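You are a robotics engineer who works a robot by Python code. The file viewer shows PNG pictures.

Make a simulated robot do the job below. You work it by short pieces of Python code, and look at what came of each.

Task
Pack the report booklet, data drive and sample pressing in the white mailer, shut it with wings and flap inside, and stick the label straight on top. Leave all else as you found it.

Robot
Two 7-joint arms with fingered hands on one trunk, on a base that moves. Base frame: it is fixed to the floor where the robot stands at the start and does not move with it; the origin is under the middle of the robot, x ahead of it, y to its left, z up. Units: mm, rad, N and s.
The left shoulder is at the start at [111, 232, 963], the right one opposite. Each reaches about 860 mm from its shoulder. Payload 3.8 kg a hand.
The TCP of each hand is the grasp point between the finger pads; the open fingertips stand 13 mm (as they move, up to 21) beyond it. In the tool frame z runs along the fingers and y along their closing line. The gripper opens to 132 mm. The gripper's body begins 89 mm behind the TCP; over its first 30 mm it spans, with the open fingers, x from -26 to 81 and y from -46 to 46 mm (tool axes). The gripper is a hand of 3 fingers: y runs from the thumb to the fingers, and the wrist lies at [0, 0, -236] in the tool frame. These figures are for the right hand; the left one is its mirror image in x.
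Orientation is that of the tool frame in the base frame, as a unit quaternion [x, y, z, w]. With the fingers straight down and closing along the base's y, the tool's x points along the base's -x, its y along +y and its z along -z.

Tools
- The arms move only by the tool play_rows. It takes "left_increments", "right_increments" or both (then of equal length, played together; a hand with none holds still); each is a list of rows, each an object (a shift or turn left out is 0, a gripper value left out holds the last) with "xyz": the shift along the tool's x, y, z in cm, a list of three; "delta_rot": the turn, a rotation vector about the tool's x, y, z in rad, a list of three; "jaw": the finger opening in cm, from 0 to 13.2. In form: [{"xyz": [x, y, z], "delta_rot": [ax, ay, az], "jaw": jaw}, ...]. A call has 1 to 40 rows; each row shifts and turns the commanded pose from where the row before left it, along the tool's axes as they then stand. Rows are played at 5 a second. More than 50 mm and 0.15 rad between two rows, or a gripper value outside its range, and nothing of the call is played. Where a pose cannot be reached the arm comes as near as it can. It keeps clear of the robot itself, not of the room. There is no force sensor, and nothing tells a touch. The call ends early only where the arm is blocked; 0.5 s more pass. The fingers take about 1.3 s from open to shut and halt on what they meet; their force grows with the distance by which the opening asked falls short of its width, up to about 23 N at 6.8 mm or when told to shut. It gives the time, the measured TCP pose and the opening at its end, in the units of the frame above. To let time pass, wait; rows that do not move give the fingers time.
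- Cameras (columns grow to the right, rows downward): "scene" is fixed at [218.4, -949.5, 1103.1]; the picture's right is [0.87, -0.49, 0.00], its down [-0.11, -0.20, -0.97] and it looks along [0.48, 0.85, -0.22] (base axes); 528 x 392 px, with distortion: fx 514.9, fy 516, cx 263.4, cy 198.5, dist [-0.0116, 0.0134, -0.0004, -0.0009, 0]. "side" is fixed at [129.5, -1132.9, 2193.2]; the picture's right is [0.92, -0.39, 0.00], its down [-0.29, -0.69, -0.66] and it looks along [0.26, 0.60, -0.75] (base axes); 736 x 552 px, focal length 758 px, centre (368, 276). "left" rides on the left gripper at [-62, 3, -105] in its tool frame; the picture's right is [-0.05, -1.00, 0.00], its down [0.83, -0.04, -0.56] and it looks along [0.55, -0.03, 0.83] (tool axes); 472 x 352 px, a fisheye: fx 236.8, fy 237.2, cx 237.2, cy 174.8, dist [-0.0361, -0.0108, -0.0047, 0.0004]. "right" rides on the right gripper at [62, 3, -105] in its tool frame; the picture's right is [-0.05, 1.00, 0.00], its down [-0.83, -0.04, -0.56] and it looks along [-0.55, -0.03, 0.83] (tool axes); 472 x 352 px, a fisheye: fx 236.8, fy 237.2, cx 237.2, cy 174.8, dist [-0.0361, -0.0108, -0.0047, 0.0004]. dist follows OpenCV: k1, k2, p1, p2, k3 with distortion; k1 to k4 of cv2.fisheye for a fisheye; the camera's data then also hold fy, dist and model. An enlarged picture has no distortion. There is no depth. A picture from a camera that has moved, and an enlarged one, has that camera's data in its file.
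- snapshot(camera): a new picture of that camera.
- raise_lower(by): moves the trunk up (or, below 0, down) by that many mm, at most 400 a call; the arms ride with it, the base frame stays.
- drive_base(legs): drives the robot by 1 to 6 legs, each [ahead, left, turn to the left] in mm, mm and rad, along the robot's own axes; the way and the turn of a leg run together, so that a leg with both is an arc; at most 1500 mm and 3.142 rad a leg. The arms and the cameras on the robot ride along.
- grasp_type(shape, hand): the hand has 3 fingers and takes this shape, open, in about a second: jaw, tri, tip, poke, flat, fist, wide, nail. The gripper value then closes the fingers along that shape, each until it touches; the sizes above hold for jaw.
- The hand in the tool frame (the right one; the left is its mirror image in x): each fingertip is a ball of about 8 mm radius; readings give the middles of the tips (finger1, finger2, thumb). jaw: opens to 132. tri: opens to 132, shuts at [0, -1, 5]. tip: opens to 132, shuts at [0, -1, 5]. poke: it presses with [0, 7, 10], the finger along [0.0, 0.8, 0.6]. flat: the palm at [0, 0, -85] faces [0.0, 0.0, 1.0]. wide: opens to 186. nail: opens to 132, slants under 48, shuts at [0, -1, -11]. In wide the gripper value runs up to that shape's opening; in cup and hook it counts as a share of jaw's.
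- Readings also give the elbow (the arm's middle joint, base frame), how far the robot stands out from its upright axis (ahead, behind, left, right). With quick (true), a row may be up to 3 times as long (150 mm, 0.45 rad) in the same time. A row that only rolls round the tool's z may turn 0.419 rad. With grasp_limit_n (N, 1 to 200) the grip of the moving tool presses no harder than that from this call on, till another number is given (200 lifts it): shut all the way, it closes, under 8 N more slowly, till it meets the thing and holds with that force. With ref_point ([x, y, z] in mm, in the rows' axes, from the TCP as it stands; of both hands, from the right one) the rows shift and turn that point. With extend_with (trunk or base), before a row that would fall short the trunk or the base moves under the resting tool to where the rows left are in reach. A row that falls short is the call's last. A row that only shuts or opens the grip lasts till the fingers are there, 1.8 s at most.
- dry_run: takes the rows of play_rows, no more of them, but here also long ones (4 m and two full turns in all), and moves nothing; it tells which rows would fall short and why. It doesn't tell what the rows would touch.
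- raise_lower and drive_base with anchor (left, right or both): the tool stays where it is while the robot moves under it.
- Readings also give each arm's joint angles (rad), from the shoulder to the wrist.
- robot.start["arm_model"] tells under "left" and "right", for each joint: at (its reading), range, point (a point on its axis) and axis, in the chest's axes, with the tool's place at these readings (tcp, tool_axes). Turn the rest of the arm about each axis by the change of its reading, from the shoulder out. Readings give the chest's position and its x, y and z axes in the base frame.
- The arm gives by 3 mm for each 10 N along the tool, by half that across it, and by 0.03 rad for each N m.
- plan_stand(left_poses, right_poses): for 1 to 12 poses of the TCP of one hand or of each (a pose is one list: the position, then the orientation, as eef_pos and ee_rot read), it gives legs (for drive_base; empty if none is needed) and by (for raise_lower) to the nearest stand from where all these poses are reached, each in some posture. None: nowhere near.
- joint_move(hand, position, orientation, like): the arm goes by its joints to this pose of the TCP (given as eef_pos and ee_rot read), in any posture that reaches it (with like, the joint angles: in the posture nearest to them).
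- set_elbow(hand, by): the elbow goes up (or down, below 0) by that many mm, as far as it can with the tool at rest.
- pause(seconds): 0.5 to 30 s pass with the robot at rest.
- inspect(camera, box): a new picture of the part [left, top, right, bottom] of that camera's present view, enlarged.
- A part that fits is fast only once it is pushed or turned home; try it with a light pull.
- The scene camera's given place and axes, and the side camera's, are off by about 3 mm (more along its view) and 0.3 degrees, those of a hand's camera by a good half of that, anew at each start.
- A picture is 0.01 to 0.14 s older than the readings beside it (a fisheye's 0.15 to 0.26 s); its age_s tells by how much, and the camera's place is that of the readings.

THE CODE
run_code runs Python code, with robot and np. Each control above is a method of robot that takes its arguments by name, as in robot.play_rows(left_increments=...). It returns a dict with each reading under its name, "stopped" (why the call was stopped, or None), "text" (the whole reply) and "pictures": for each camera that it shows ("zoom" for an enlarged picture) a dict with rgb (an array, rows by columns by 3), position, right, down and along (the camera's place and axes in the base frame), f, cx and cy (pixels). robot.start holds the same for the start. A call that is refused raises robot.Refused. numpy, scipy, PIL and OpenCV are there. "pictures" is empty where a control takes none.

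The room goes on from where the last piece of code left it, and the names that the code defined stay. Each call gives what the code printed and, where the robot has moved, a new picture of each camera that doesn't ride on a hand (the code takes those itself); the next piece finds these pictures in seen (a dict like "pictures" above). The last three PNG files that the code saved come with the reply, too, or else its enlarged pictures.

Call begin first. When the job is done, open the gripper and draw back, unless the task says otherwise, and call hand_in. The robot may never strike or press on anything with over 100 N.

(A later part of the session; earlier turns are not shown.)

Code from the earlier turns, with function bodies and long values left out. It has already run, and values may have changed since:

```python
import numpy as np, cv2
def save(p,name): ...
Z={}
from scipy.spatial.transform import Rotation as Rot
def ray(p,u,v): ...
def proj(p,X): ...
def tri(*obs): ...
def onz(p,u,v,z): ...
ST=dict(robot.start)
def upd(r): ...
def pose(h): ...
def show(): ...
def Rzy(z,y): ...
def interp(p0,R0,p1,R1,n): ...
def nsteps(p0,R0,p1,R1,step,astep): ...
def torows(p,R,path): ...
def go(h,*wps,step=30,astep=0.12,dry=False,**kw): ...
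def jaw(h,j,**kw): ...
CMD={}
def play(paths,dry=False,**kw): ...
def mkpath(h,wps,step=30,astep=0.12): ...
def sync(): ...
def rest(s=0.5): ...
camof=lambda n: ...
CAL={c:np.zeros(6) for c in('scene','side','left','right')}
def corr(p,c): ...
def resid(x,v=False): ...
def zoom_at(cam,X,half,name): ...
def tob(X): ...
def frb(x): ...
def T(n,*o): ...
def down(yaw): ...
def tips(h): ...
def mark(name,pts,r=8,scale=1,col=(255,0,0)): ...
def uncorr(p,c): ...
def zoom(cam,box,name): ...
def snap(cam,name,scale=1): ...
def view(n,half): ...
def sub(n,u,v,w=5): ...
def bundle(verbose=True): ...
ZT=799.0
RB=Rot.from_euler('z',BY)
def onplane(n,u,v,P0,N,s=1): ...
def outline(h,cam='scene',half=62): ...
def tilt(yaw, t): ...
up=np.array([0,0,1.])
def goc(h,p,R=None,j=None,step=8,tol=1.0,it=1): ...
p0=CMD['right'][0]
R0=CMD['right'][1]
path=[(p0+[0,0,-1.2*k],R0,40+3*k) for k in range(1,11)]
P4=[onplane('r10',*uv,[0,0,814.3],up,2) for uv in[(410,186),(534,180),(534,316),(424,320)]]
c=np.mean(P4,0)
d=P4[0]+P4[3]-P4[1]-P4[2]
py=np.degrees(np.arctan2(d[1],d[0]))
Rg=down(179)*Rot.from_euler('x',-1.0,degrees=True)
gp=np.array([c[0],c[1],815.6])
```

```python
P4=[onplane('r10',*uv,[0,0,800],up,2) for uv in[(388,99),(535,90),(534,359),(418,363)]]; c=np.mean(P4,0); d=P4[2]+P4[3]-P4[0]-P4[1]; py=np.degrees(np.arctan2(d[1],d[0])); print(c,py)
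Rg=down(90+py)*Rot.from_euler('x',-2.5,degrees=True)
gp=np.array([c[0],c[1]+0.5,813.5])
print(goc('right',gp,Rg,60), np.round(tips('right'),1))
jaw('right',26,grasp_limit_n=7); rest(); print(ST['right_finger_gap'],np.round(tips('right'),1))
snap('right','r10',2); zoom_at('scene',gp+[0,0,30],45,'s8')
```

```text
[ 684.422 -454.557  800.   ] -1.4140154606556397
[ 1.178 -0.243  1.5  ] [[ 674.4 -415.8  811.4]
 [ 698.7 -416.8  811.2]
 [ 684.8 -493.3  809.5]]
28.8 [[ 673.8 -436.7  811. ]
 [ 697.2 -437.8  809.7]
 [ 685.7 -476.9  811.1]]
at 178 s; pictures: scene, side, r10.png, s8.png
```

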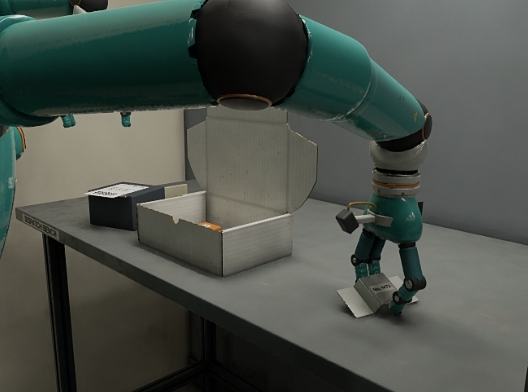

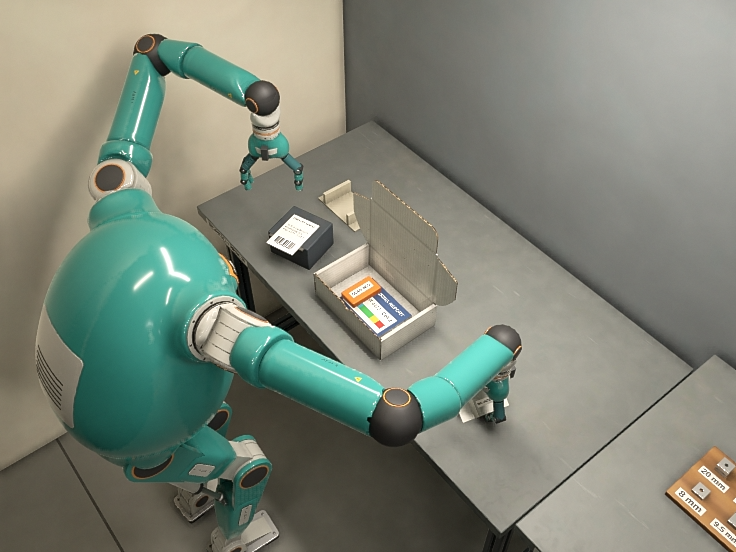

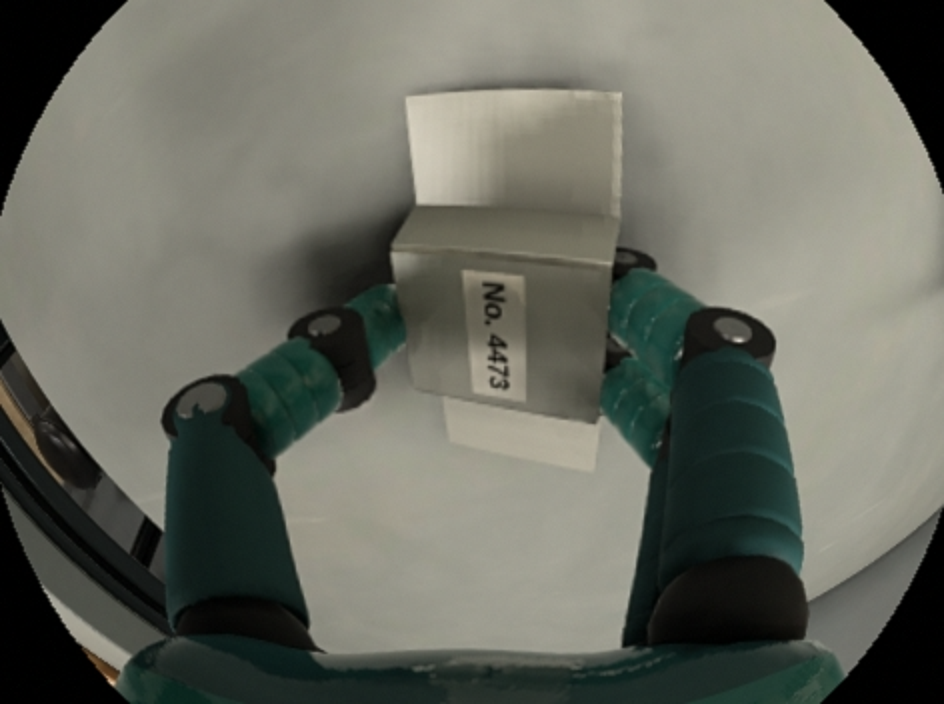

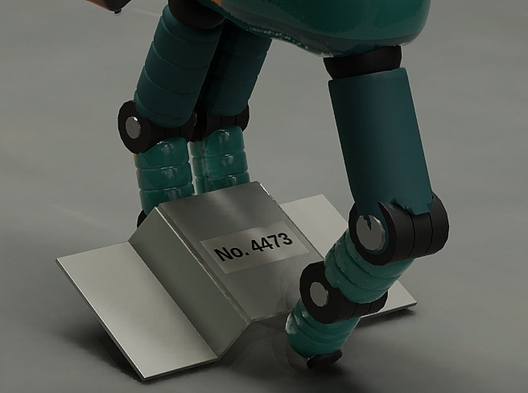

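```python
p0,R0=CMD['right']
play({'right':[(p0+[0,0,0.4*k],R0,26-4*k) for k in range(1,5)]}); rest(); print(ST['right_finger_gap'],np.round(tips('right'),1))
zoom_at('scene',gp+[0,0,30],45,'s9')
go('right',(CMD['right'][0]+[0,0,16],),step=4); rest(1.0); print(ST['right_finger_gap'],ST['right_fingertips'])
snap('right','r10',2); zoom_at('scene',gp+[0,0,30],45,'s8')
```

```text
ERR right [-0.1 -1.  -2. ] 0.011
10.6 [[ 673.4 -446.7  811. ]
 [ 697.2 -447.   810.9]
 [ 684.4 -467.3  810.2]]
10.0 [[12.0, 12.1, 4.2], [-11.2, 12.6, 5.0], [-0.3, -13.6, 4.7]]
at 182 s; pictures: scene, side, s9.png, r10.png, s8.png
```

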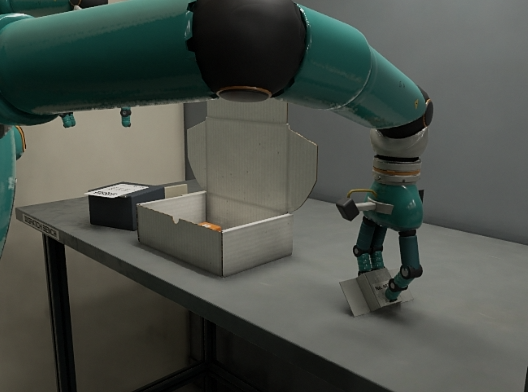

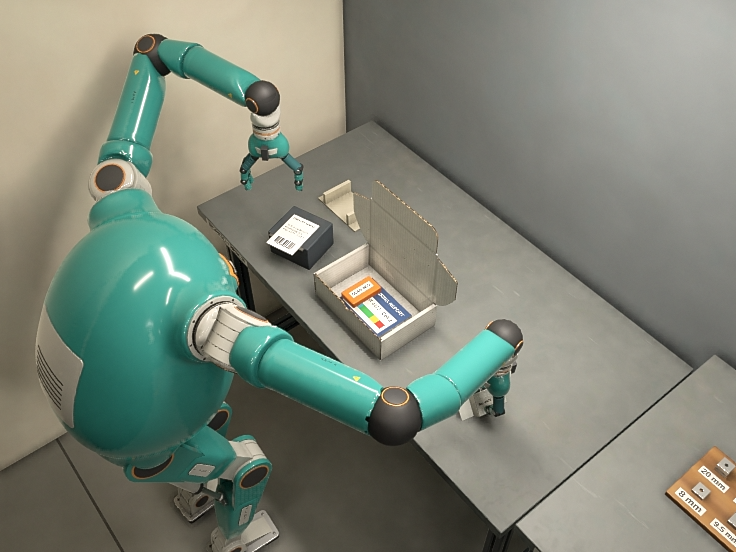

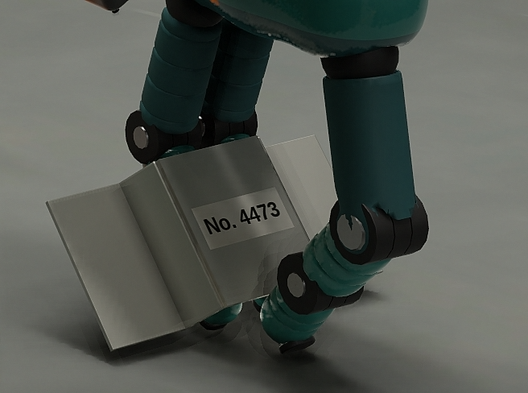

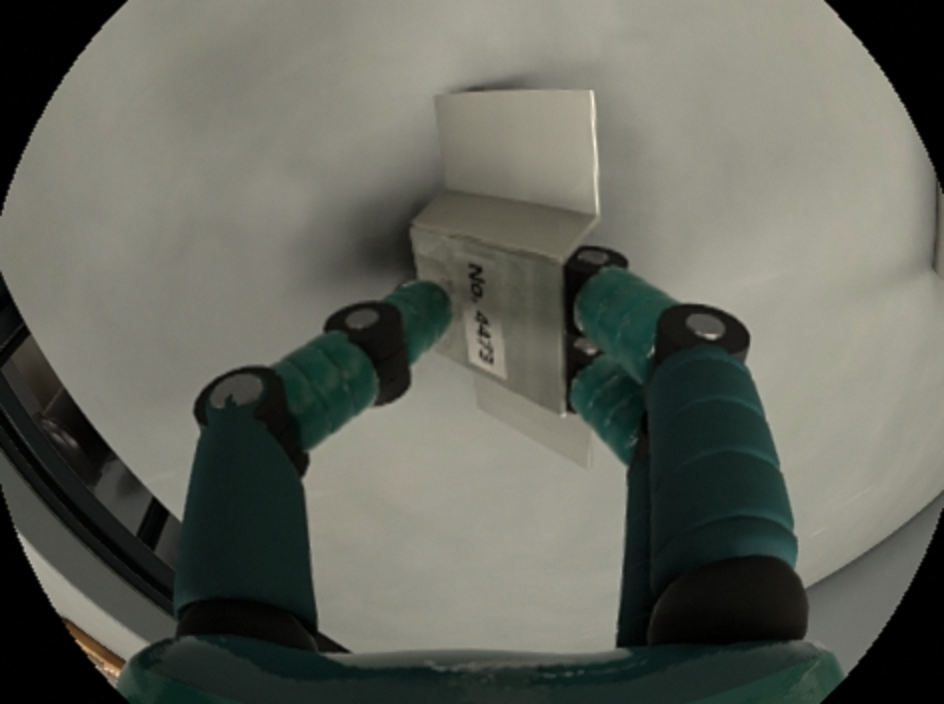

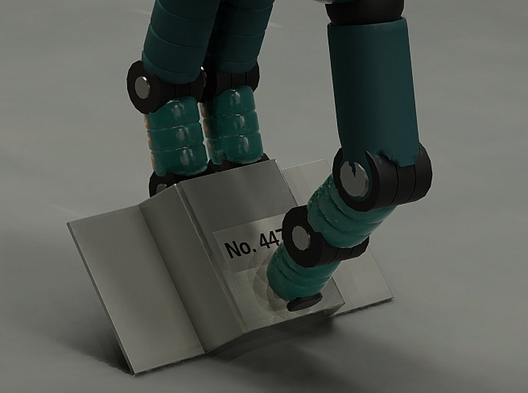

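```python
p0,R0=CMD['right']
go('right',(p0+[0,-4,3],),step=4)
jaw('right',0,grasp_limit_n=15); rest(1.0); print(ST['right_finger_gap'],ST['right_fingertips'])
zoom_at('scene',gp+[0,0,30],45,'s9')
go('right',(CMD['right'][0]+[0,0,20],),step=4); rest(1.0); print(ST['right_finger_gap'],ST['right_fingertips'])
snap('right','r10',2); zoom_at('scene',gp+[0,0,40],45,'s8')
```

```text
ERR right [-1.3 -1.2 -1. ] 0.009
3.8 [[11.2, 7.4, 4.6], [-12.1, 7.5, 4.1], [0.1, -5.7, 2.4]]
ERR right [-1.5 -0.6 -2.1] 0.008
3.8 [[11.2, 7.4, 4.6], [-12.1, 7.5, 4.1], [0.1, -5.7, 2.4]]
at 187 s; pictures: scene, side, s9.png, r10.png, s8.png
```

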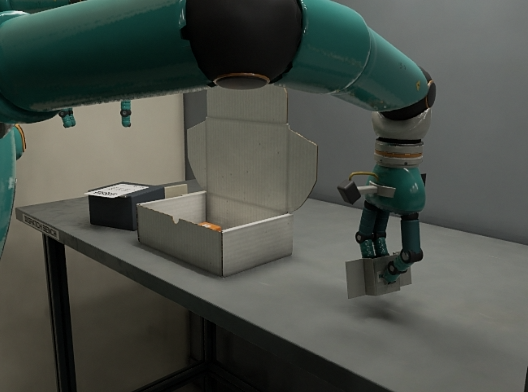

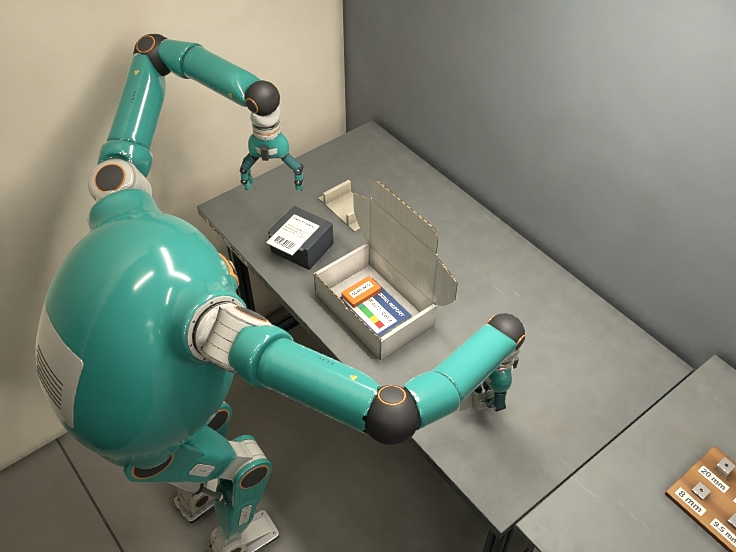

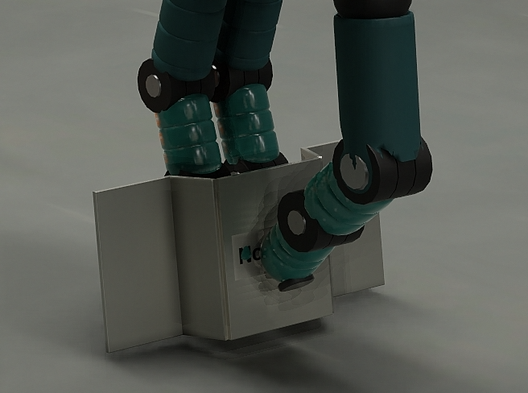

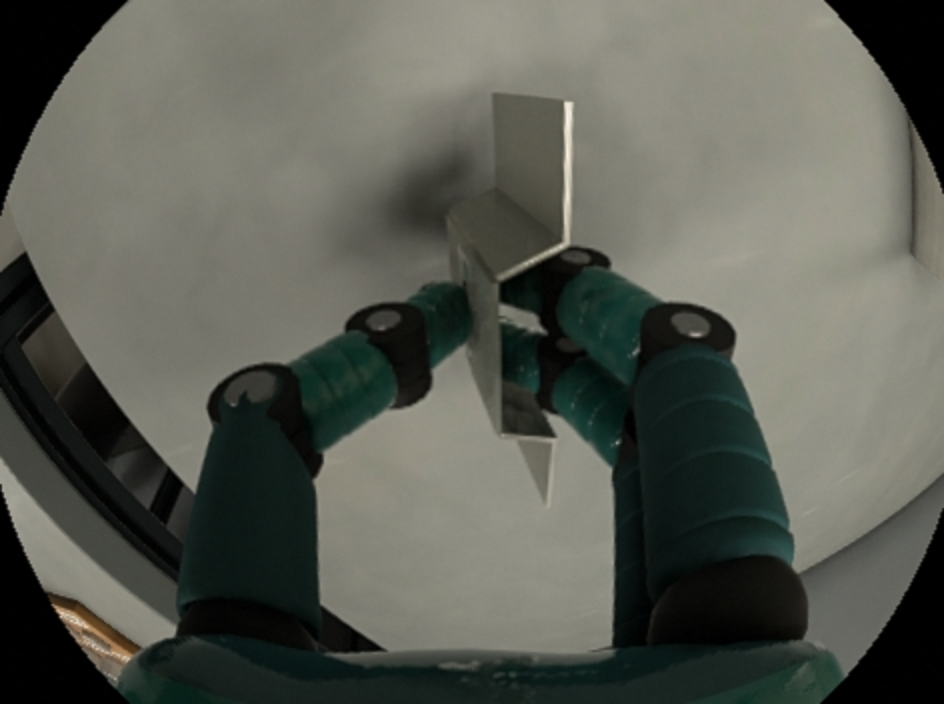

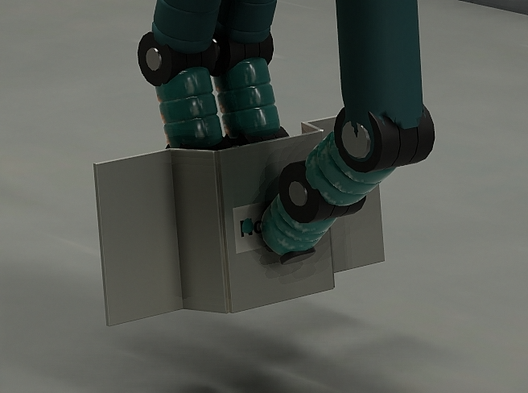

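```python
p,R=pose('right')
for n,o in [('near bot',[('r10',494/2,93/2),('s8',106,326)]),('near top',[('r10',571/2,101/2),('s8',94,164)]),('plate bot',[('r10',447/2,215/2),('s8',229,313)]),('plate top',[('r10',498/2,281/2),('s8',216,151)])]:
    X=T(n,*o); print('   tool',R.inv().apply(X-p).round(1))
for uv in [(350,124),(562,114),(558,212),(369,222)]: print(tob(onplane('r11',*uv,[0,0,ZT+29.5],up,2)).round(1))
def lean(l): return down(105.25)*Rot.from_euler('x',l,degrees=True)
print(lean(30).apply([0,0,-1]), RB.inv().apply(lean(30).apply([0,0,-1])))
go('right',(CMD['right'][0]+[0,0,90],),(frb([60,-260,150]),lean(0)),(frb([70,-55,150]),),(frb([84,-55,105]),lean(15)),step=22); rest(); print(ST['right_finger_gap'])
snap('right','r10',2); show()
```

```text
near bot [ 629.2 -446.8  819.8] box [  39.7 -335.4   20.8] res [0.3 0.3]
   tool [54.8  9.4 32.4]
near top [ 629.3 -436.7  868.8] box [  42.6 -325.7   69.8] res [0.2 0.2]
   tool [ 54.8  21.2 -16.1]
plate bot [ 663.8 -463.1  823.2] box [  68.8 -360.2   24.2] res [0.6 0.6]
   tool [19.8 -5.7 28.6]
plate top [ 663.8 -452.5  872. ] box [  71.6 -350.    73. ] res [0. 0.]
   tool [ 20.    6.6 -19.8]
[121.2  21.3  29.5]
[39.3 22.3 29.5]
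[38.5 68.7 29.5]
[121.3  69.   29.5]
[-0.132  0.482  0.866] [-0.     0.5    0.866]
ERR right [-2.9 -0.2 -1.5] 0.006
3.2
left [ 442.9  158.8 1017.7] y [-0.87  0.5  -0.  ] z [ 0. -0. -1.] gap 96.2 q [ 2.29  1.29 -1.46  2.13 -1.13  1.53  0.53] elb [272.1, 406.9, 1251.7]
right [ 595.2 -164.8  902.3] y [-0.25  0.93 -0.26] z [ 0.07 -0.25 -0.97] gap 3.2 q [ 1.79  1.09 -1.23  1.97  1.55 -1.81 -0.3 ] elb [544.0, -403.7, 1132.7]
t 192.8 base [100.0, -90.0, 0.264] trunk [-405.0, 77.0]
at 193 s; pictures: scene, side, r10.png
```

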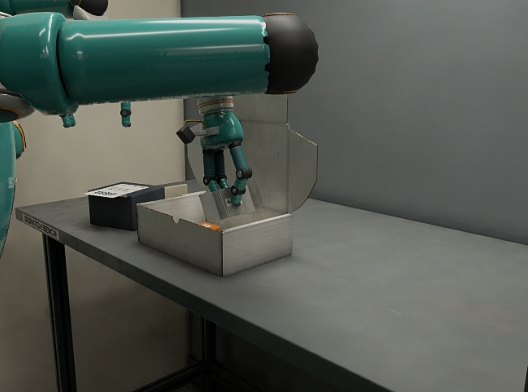

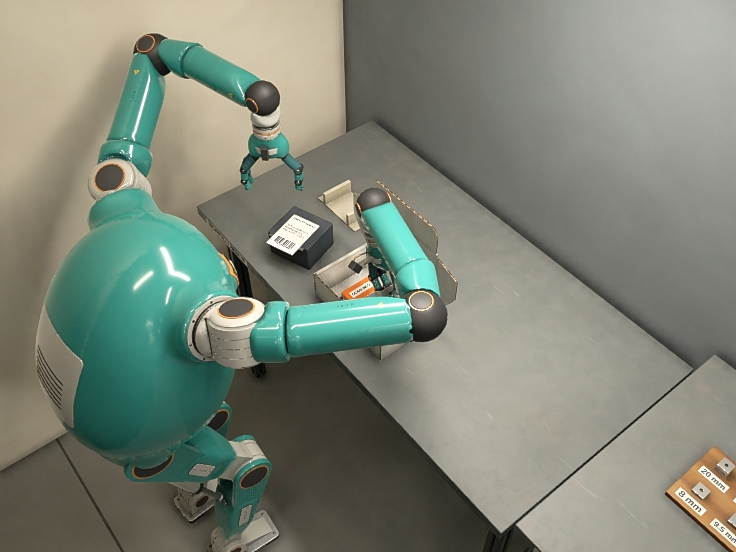

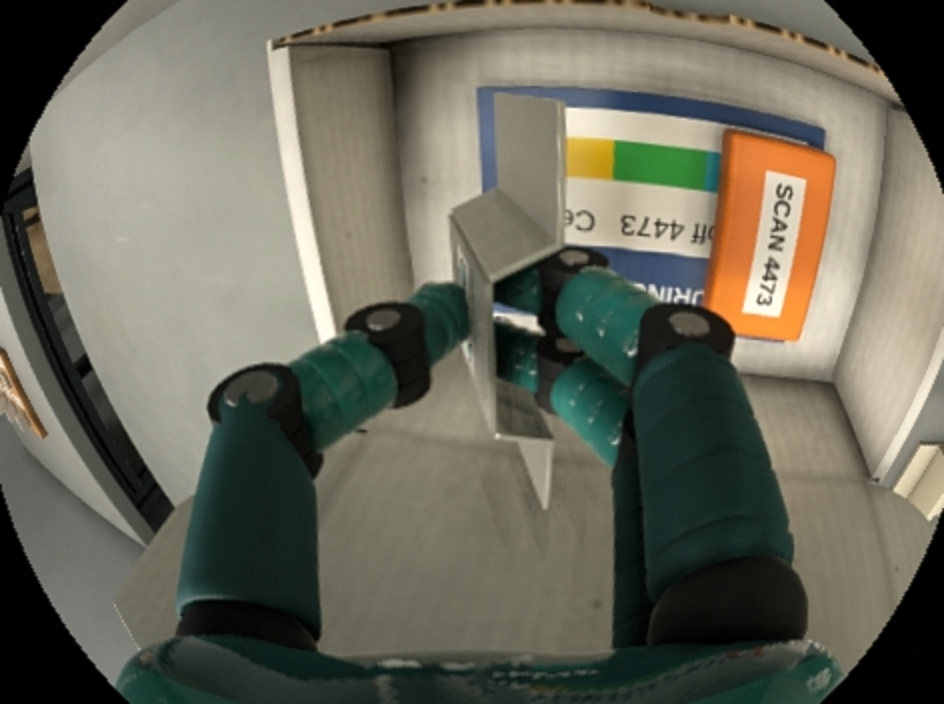

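```python
v0=-68; uu=82
go('right',(frb([uu,v0+2,62]),lean(20)),step=10); rest()
print(goc('right',frb([uu,v0+1.7,46.6]),step=4), tob(pose('right')[0]))
e=pose('right')[0]-CMD['right'][0]
def key(fv,fw,l,g):
    R=lean(l); return (frb([uu,v0+fv,fw])-R.apply([0,g/2+8,5])-e*0.7,R,g)
keys=[key(11,38.5,20,8),key(16.3,37.2,20,16),key(21,35.8,20,21),key(25.6,34.2,20,26),key(31,31.7,19,31),key(37,28.7,18,36),key(41,26.3,16,40),key(45,24.5,15,44)]
path=[]
for k in keys: path+=[k,k]
play({'right':path}); rest(); print(np.round([tob(t) for t in tips('right')],1))
snap('right','r10',2)
```

```text
ERR right [-0.8  0.8 -3.6] 0.006
ERR right [-1.8  0.4 -2.5] 0.006
[ 1.131 -0.943  0.7  ] [ 82.843 -67.507  47.3  ]
ERR right [-0.1  1.6 -2.7] 0.006
[[ 71.3 -21.5  22.9]
 [ 94.8 -21.   22.8]
 [ 82.2 -79.6  39.6]]
at 201 s; pictures: scene, side, r10.png
```

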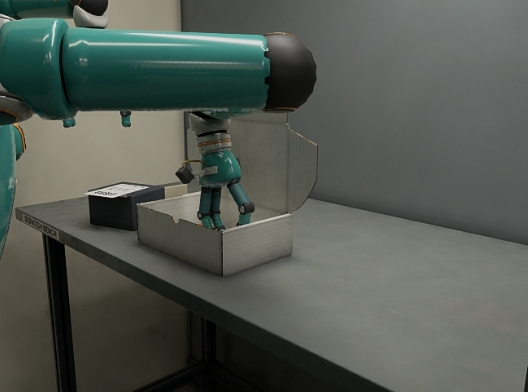

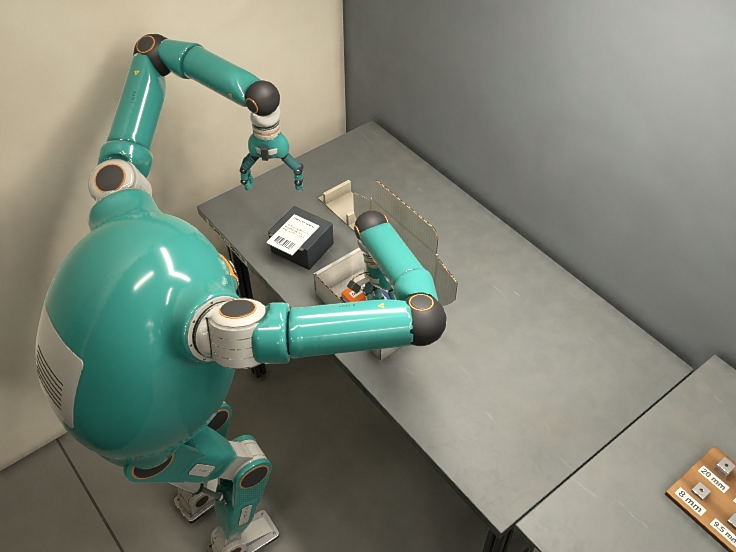

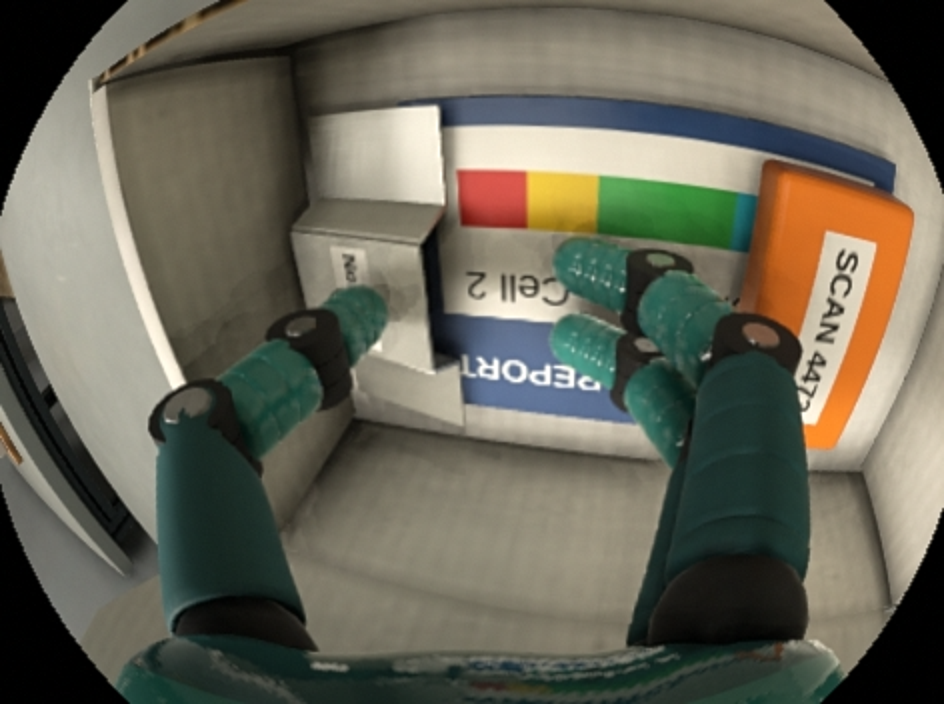

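```python
go('right',(CMD['right'][0]+[0,0,20],),step=6)
go('right',(frb([75,-60,110]),lean(0)),step=15); rest()
zoom_at('right',frb([80,-85,15]),80,'r11')
go('right',(frb([40,-20,150]),lean(0)),step=25); rest()
zoom_at('right',frb([80,-85,15]),62,'r12')
show()
```

```text
ERR right [-1.2  1.  -2.7] 0.006
ERR right [-1.   2.3 -2.5] 0.006
ERR right [-0.9 -0.6 -2.2] 0.006
left [ 442.9  158.8 1017.7] y [-0.87  0.5  -0.  ] z [ 0. -0. -1.] gap 96.2 q [ 2.31  1.29 -1.45  2.13 -1.12  1.54  0.54] elb [274.1, 408.8, 1249.0]
right [ 545.8 -143.   946.7] y [-0.26  0.96 -0.01] z [ 0.   -0.01 -1.  ] gap 43.9 q [ 1.87  1.24 -1.15  2.14  1.78 -1.63 -0.24] elb [522.3, -438.2, 1161.4]
t 205.7 base [100.0, -90.0, 0.264] trunk [-405.0, 77.0]
at 206 s; pictures: scene, side, r11.png, r12.png
```

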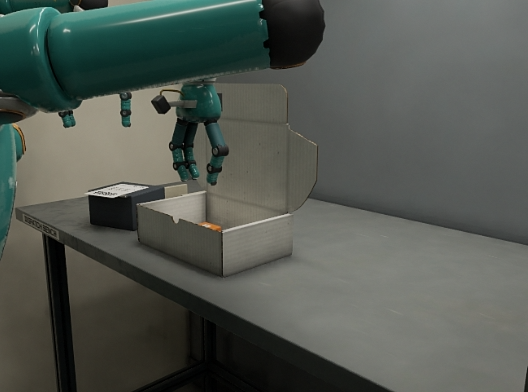

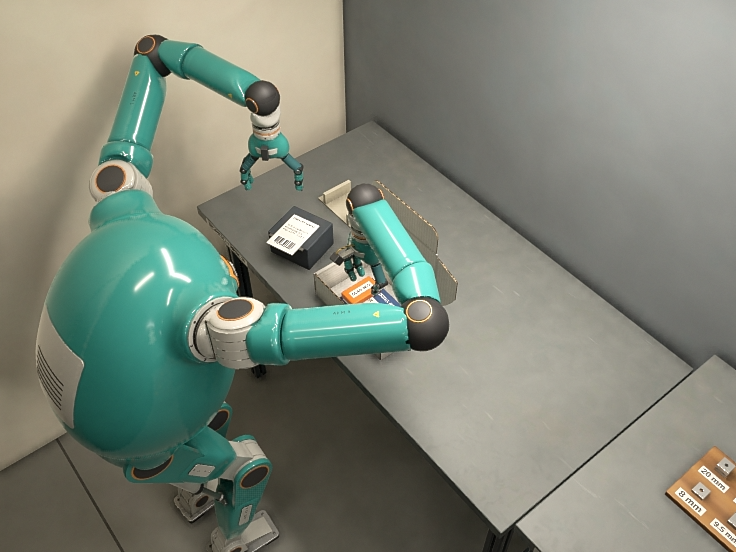

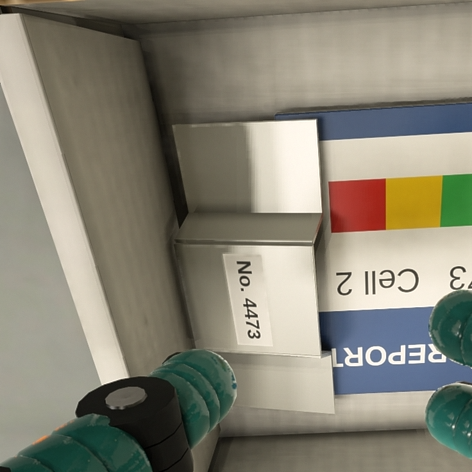

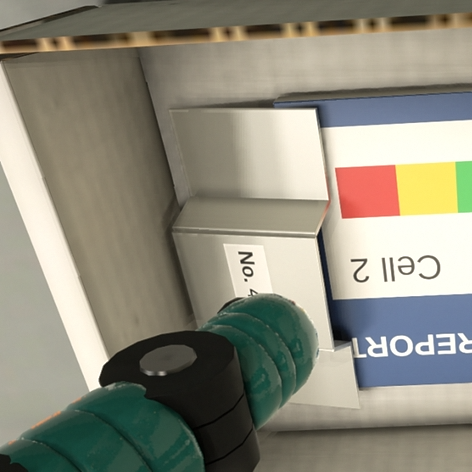

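```python
T('near low',('r11',173,125),('r12',170,110))
T('near high',('r11',317,119),('r12',316,107))
T('far high',('r11',334,414),('r12',359,408))
T('top near low',('r11',174,241),('r12',172,230))
T('top near high',('r11',315,245),('r12',318,237))
T('top far high',('r11',320,355),('r12',331,348))
T('book corner',('r11',277,115),('r12',275,102))
T('floor corner',('r11',137,42),('r12',137,50))
```

```text
near low [ 559.9 -231.1  805.8] box [  29.6 -109.1    6.8] res [0.6 0.6]
near high [ 547.  -184.9  814.7] box [ 29.4 -61.1  15.7] res [0.2 0.2]
far high [ 654.3 -156.3  813.5] box [140.4 -61.7  14.5] res [0.2 0.2]
top near low [ 593.7 -225.8  819.3] box [  63.6 -112.9   20.3] res [0.4 0.4]
top near high [ 581.7 -178.1  829. ] box [ 64.6 -63.7  30. ] res [0.3 0.3]
top far high [ 619.6 -168.9  830.9] box [103.6 -64.8  31.9] res [0.1 0.1]
book corner [ 548.9 -197.6  812.1] box [ 27.8 -73.9  13.1] res [0.2 0.2]
floor corner [ 538.8 -234.4  829. ] box [   8.4 -106.7   30. ] res [2.2 2.2]
at 206 s; pictures: none, as the robot has not moved
```

```python
Rg=down(195.25)*Rot.from_euler('x',-1.0,degrees=True)
go('right',(frb([50,-60,150]),down(150),58),(frb([70,-78,130]),Rg),(frb([82,-79,70]),),step=20); rest()
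print(goc('right',frb([83,-80,30.5]),step=6),np.round([tob(t) for t in tips('right')],1))
jaw('right',30,grasp_limit_n=5); rest(); print(ST['right_finger_gap'],np.round([tob(t) for t in tips('right')],1))
snap('right','r10',2)
```

```text
ERR right [-1.9 -1.  -3.5] 0.005
ERR right [-2.  -0.4 -1.9] 0.005
ERR right [-1.7  0.7 -1.3] 0.005
[0.262 1.012 0.5  ] [[ 47.7 -91.4  26.2]
 [ 47.3 -67.3  26.1]
 [120.5 -79.1  26.5]]
40.3 [[ 55.5 -92.7  26.8]
 [ 53.8 -69.6  27.4]
 [111.4 -80.3  27.4]]
at 215 s; pictures: scene, side, r10.png
```

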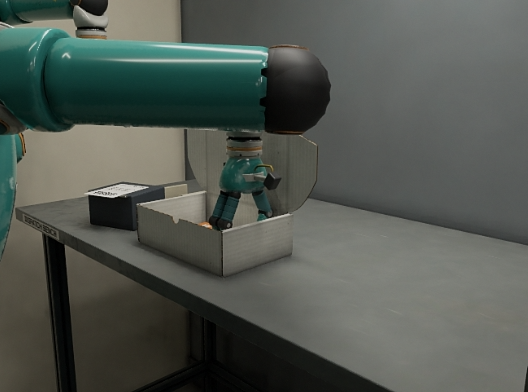

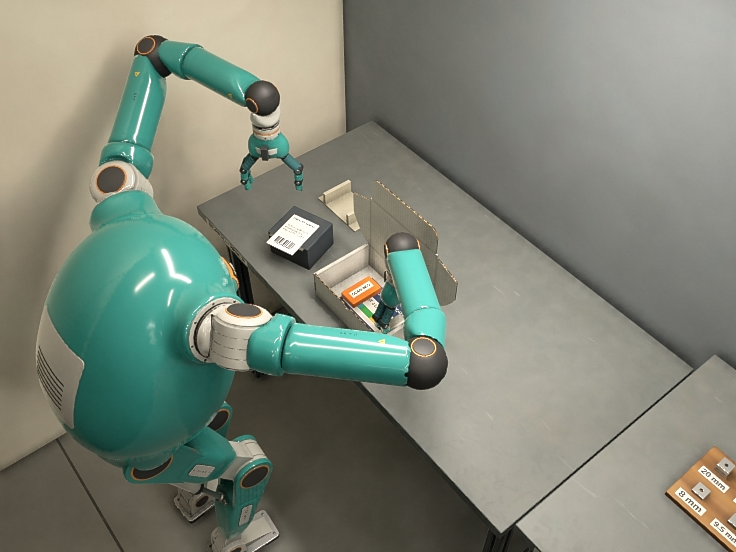

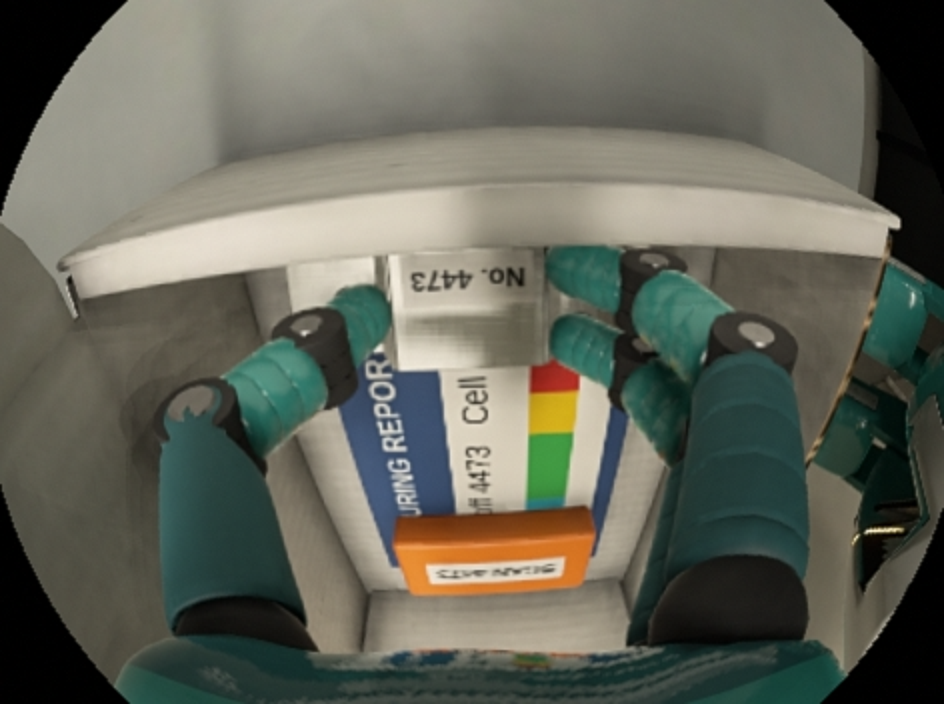

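```python
go('right',(CMD['right'][0]+RB.apply([0,22,0]),),step=3); rest(); print(ST['right_finger_gap'],np.round([tob(t) for t in tips('right')],1))
snap('right','r10',2)
```

```text
40.4 [[ 55.8 -69.1  27.2]
 [ 55.6 -44.9  26.5]
 [111.7 -56.8  27.8]]
at 217 s; pictures: scene, side, r10.png
```

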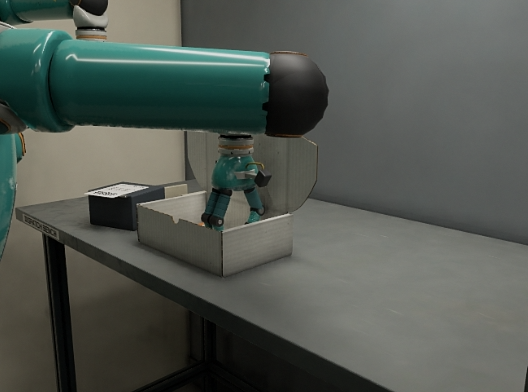

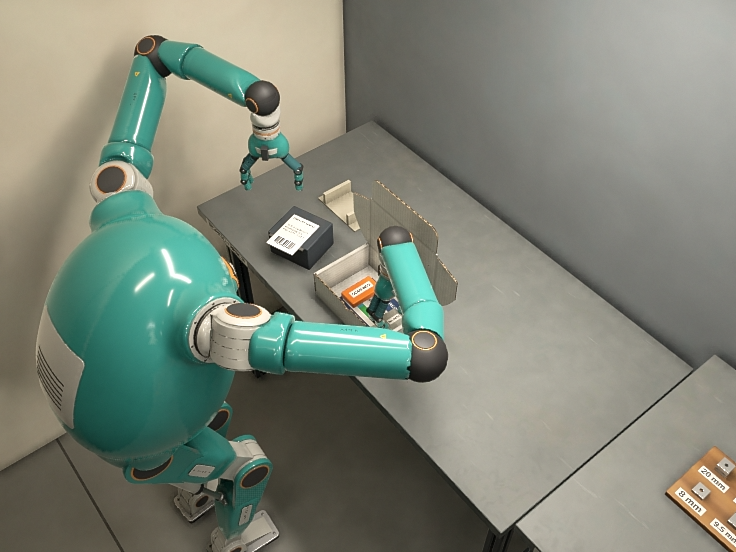

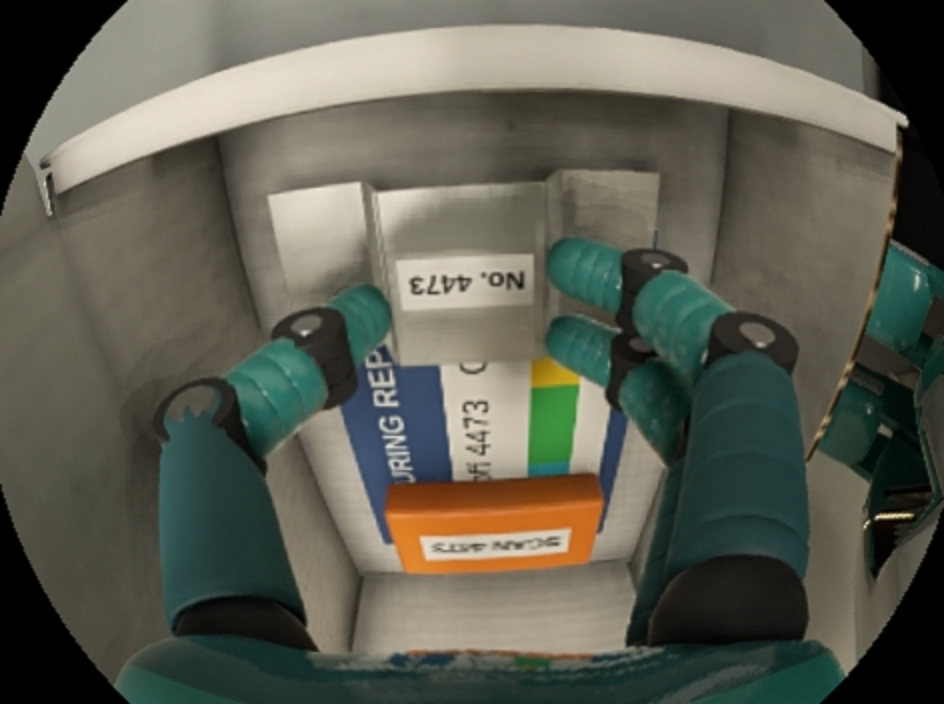

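```python
go('right',(CMD['right'][0]+RB.apply([0,35,0]),),step=4); rest()
jaw('right',58); rest()
go('right',(CMD['right'][0]+[0,0,25],),step=8)
go('right',(frb([78,-25,125]),),step=20)
go('right',(frb([50,-60,160]),down(150)),(frb([20,-330,200]),down(105.25))); rest(); show()
zoom_at('side',frb([80,0,60]),70,'d8')
```

```text
ERR right [-2.5  1.1 -2.1] 0.005
ERR right [-2.1  0.1 -1.6] 0.005
ERR right [-0.6  0.3 -2.2] 0.008
left [ 442.9  158.9 1017.7] y [-0.87  0.5  -0.  ] z [ 0. -0. -1.] gap 96.2 q [ 2.32  1.3  -1.45  2.13 -1.11  1.54  0.54] elb [274.7, 408.3, 1249.2]
right [ 608.1 -446.2  996.7] y [-0.26  0.97 -0.01] z [ 0.   -0.01 -1.  ] gap 57.5 q [ 1.58  2.01 -1.03  1.86  1.92 -1.61 -1.26] elb [343.3, -582.7, 1212.6]
t 228.3 base [100.0, -90.0, 0.264] trunk [-400.0, 82.0]
at 228 s; pictures: scene, side, d8.png
```

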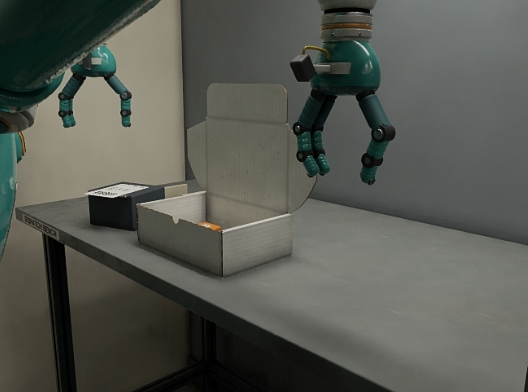

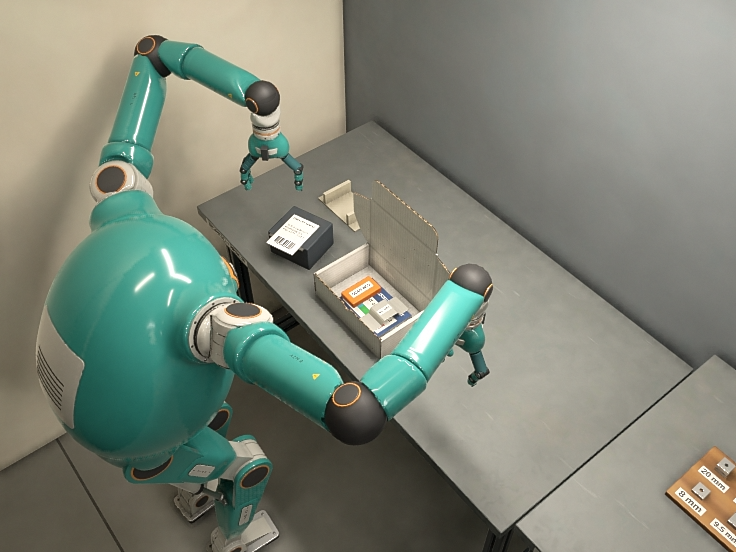

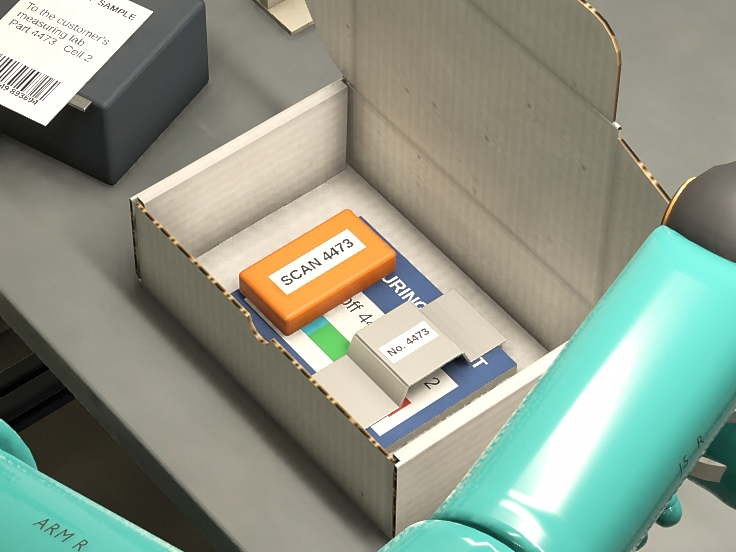

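```python
U=RB.apply([1,0,0]); V=RB.apply([0,1,0])
for n,uv in [('s6',(372,203)),('s6',(390,201)),('s6',(412,186)),('s6',(436,157)),('s6',(465,99)),('s5',(468,241)),('s5',(375,186)),('s5',(374,172)),('s5',(368,170)),('s5',(369,68)),('s5',(340,40)),('s5',(125,37)),('s5',(106,60)),('s5',(106,148)),('s5',(103,160)),('s5',(41,188)),('s5',(43,279))]:
    print(uv,tob(onplane(n,*uv,frb([157.5,0,0]),U)).round(1))
print(tob([100,-90,0]))
go('left',(frb([20,330,260]),down(105.25),6),); go('right',(frb([20,-260,260]),None,6),)
upd(robot.drive_base(legs=[[-10,-148,0.002]])); rest(); sync(); show(); print(tob([*ST['robot x, y, heading'][:2],0]))
```

```text
(372, 203) [ 157.5 -115.6   77.4]
(390, 201) [ 157.5 -128.5   81. ]
(412, 186) [ 157.5 -143.8   91.9]
(436, 157) [ 157.5 -159.7  110.1]
(465, 99) [ 157.5 -177.8  143. ]
(468, 241) [ 157.5 -177.7  200. ]
(375, 186) [ 157.5 -114.7  222.6]
(374, 172) [ 157.5 -113.8  229.8]
(368, 170) [ 157.5 -109.6  230.5]
(369, 68) [ 157.5 -109.2  282.3]
(340, 40) [157.5 -88.4 296.1]
(125, 37) [157.5  87.8 296. ]
(106, 60) [157.5 106.2 282.4]
(106, 148) [157.5 107.9 230. ]
(103, 160) [157.5 111.1 222.6]
(41, 188) [157.5 175.5 201.1]
(43, 279) [157.5 176.2 142.4]
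[-376.956  148.024 -799.   ]
ERR right [-2.4  0.7 -3.1] 0.007
left [ 461.8   45.7 1058.7] y [-0.27  0.96 -0.  ] z [ 0. -0. -1.] gap 5.4 q [ 2.27  1.37 -1.31  2.09 -1.06  1.68 -0.31] elb [277.2, 281.4, 1245.4]
right [ 616.4 -521.1 1056.4] y [-0.26  0.96 -0.01] z [ 0.   -0.01 -1.  ] gap 6.1 q [ 1.69  1.88 -0.87  1.92  1.97 -1.83 -0.99] elb [409.0, -713.7, 1209.0]
t 234.2 base [132.0, -233.4, 0.267] trunk [-402.0, 79.0]
[-383.802    1.256 -799.   ]
at 234 s; pictures: scene, side
```

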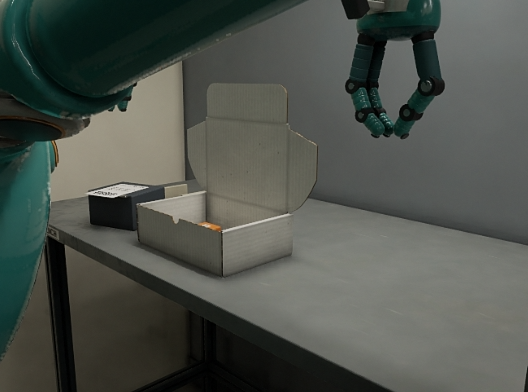

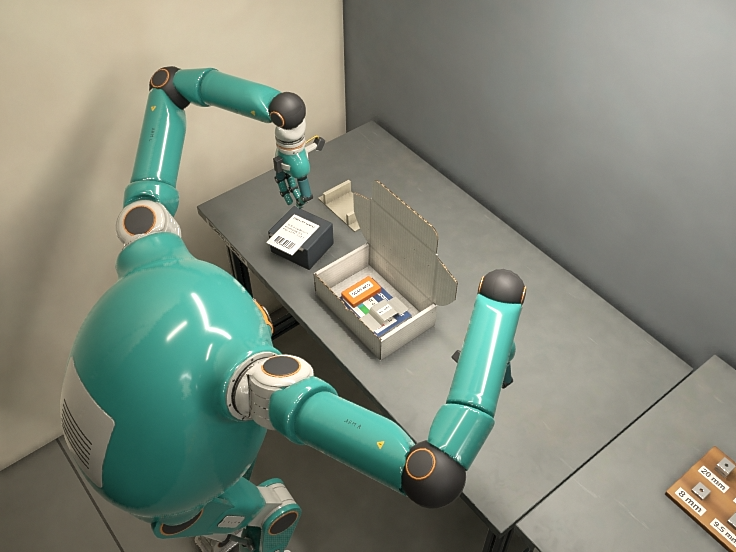

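```python
AM=robot.start['arm_model']
def fk(h,q):
    m=AM[h]; R=np.eye(3); t=np.zeros(3); pts=[]
    for i in range(7):
        a=np.array(m['axis'][i]); a/=np.linalg.norm(a); p=np.array(m['point'][i]); pts.append(R@p+t)
        Ri=Rot.from_rotvec(a*(q[i]-m['at'][i])).as_matrix(); t=t+R@(p-Ri@p); R=R@Ri
    C=np.array(ST['chest axes']).T; c=np.array(ST['chest position'])
    return C@(R@np.array(m['tcp'])+t)+c, C@R@np.array(m['tool_axes']).T, [C@p+c for p in pts]
for h in('left','right'):
    p,M,pts=fk(h,ST[h+'_joint angles']); print(h,p-pose(h)[0],np.abs(M-pose(h)[1].as_matrix()).max(),tob(pts[1]),tob(pts[3]))
q=ST['right_joint angles']; print(tob(pose('right')[0]))
p,M,_=fk('left',q); print(tob(p),RB.inv().as_matrix()@M)
def Rb(z,y): return RB*Rzy(z,y)
def side(sg,t,yaw=0):  # sg=-1 right, +1 left; points inward, t deg down; yaw>0 points away from robot; fingers on top
    t=np.radians(t); a=np.radians(yaw); hz=np.array([np.sin(a),-sg*np.cos(a),0])
    return Rb(hz*np.cos(t)+[0,0,-np.sin(t)],hz*np.sin(t)+[0,0,np.cos(t)])
go('right',(frb([120,-300,220]),side(-1,30)),(frb([190,-250,135]),),(frb([190,-160,135]),),(frb([115,-70,135]),),dry=True)
go('left',(frb([120,300,220]),Rb([0,-.866,-.5],[0,.5,-.866])),(frb([190,250,135]),),(frb([190,160,135]),),(frb([115,70,135]),),dry=True)
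```

```text
left [-1.077  0.737 -1.772] 0.0035928306226286786 [-307.94   236.388  318.918] [-108.378  457.496  445.748]
right [-0.598  0.834 -0.04 ] 0.002117357380695775 [-308.551 -232.766  307.606] [-245.86  -534.673  406.493]
[   7.867 -403.725  257.4  ]
[  8.837 408.57  257.281] [[ 1.    -0.004  0.001]
 [-0.004 -1.     0.006]
 [ 0.001 -0.006 -1.   ]]
every row is in reach
right fingertips at the last pose, as now bent (base frame): [[619.0, -164.0, 942.0], [642.0, -157.0, 941.0], [633.0, -173.0, 922.0]]
every row is in reach
left fingertips at the last pose, as now bent (base frame): [[606.0, -31.0, 922.0], [583.0, -37.0, 921.0], [597.0, -44.0, 941.0]]
at 234 s; pictures: scene, side
```

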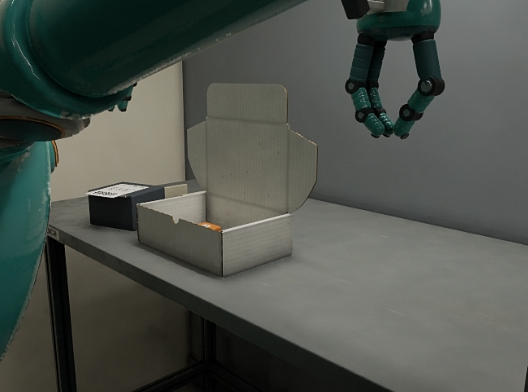

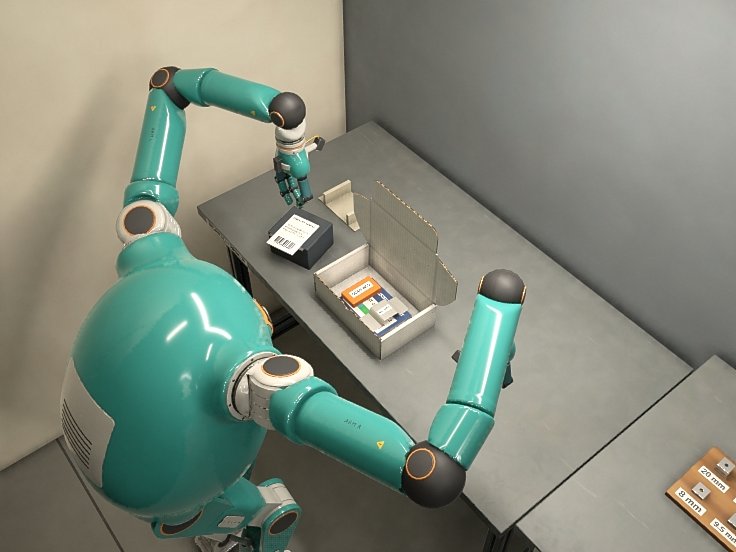

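```python
sp=corr(robot.start['pictures']['side'],CAL['side'])
for uv in [(0,470),(20,459),(205,352),(240,333)]: print(tob(onz(sp,*uv,0)).round(0))
for uv in [(198,205),(373,122),(502,533),(693,369)]: print(tob(onz(sp,*uv,799)).round(0))
T('wall corner',('r4',293,118),('r8',390,58))
print(tob(onz(Z['r4'],293,118,0)))
snap('side','d9')
```

```text
[-844.  723. -799.]
[-780.  721. -799.]
[-108.  718. -799.]
[  34.  713. -799.]
[-66. 570.   0.]
[523. 560.   0.]
[ -68. -571.    0.]
[ 527. -568.    0.]
wall corner [380.4  -4.1 677. ] box [ -83.8  157.2 -122. ] res [42.4 42.4]
[-227.349  723.211 -799.   ]
at 234 s; pictures: d9.png
```

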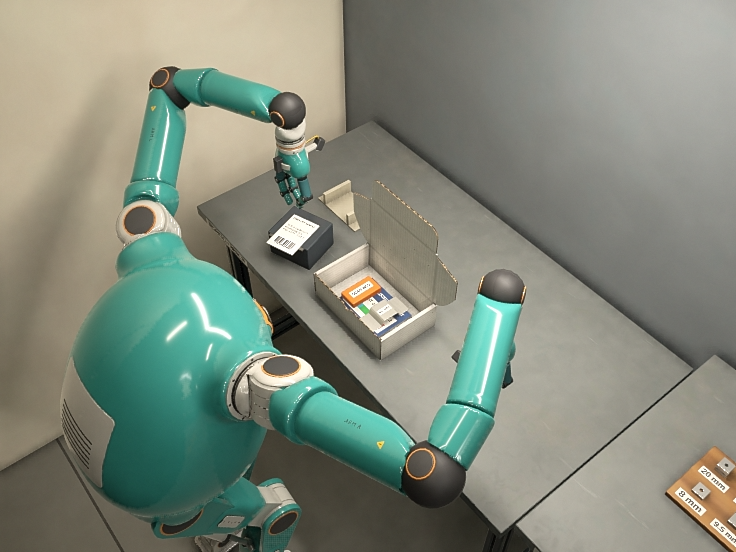

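```python
go('left',(frb([-20,330,310]),)); rest()
q=list(ST['left_joint angles']); like=q[:4]+[q[4]+np.pi,-q[5],-0.7]
try:
    r=upd(robot.joint_move(hand='left',position=frb([-20,330,310]).tolist(),orientation=down(-74.75).as_quat().tolist(),like=like))
except robot.Refused as ex: print('refused',ex)
rest(); sync(); show()
```

```text
left [ 396.2  178.9 1108.6] y [ 0.26 -0.97  0.  ] z [ 0. -0. -1.] gap 5.4 q [ 2.21  1.77 -1.17  2.03  2.13 -1.92 -0.69] elb [158.4, 315.5, 1226.5]
right [ 616.3 -521.  1056.4] y [-0.26  0.96 -0.01] z [ 0.   -0.01 -1.  ] gap 6.1 q [ 1.69  1.88 -0.87  1.92  1.97 -1.83 -0.99] elb [407.7, -714.4, 1211.9]
t 243.9 base [132.0, -233.4, 0.267] trunk [-402.0, 79.0]
at 244 s; pictures: scene, side
```

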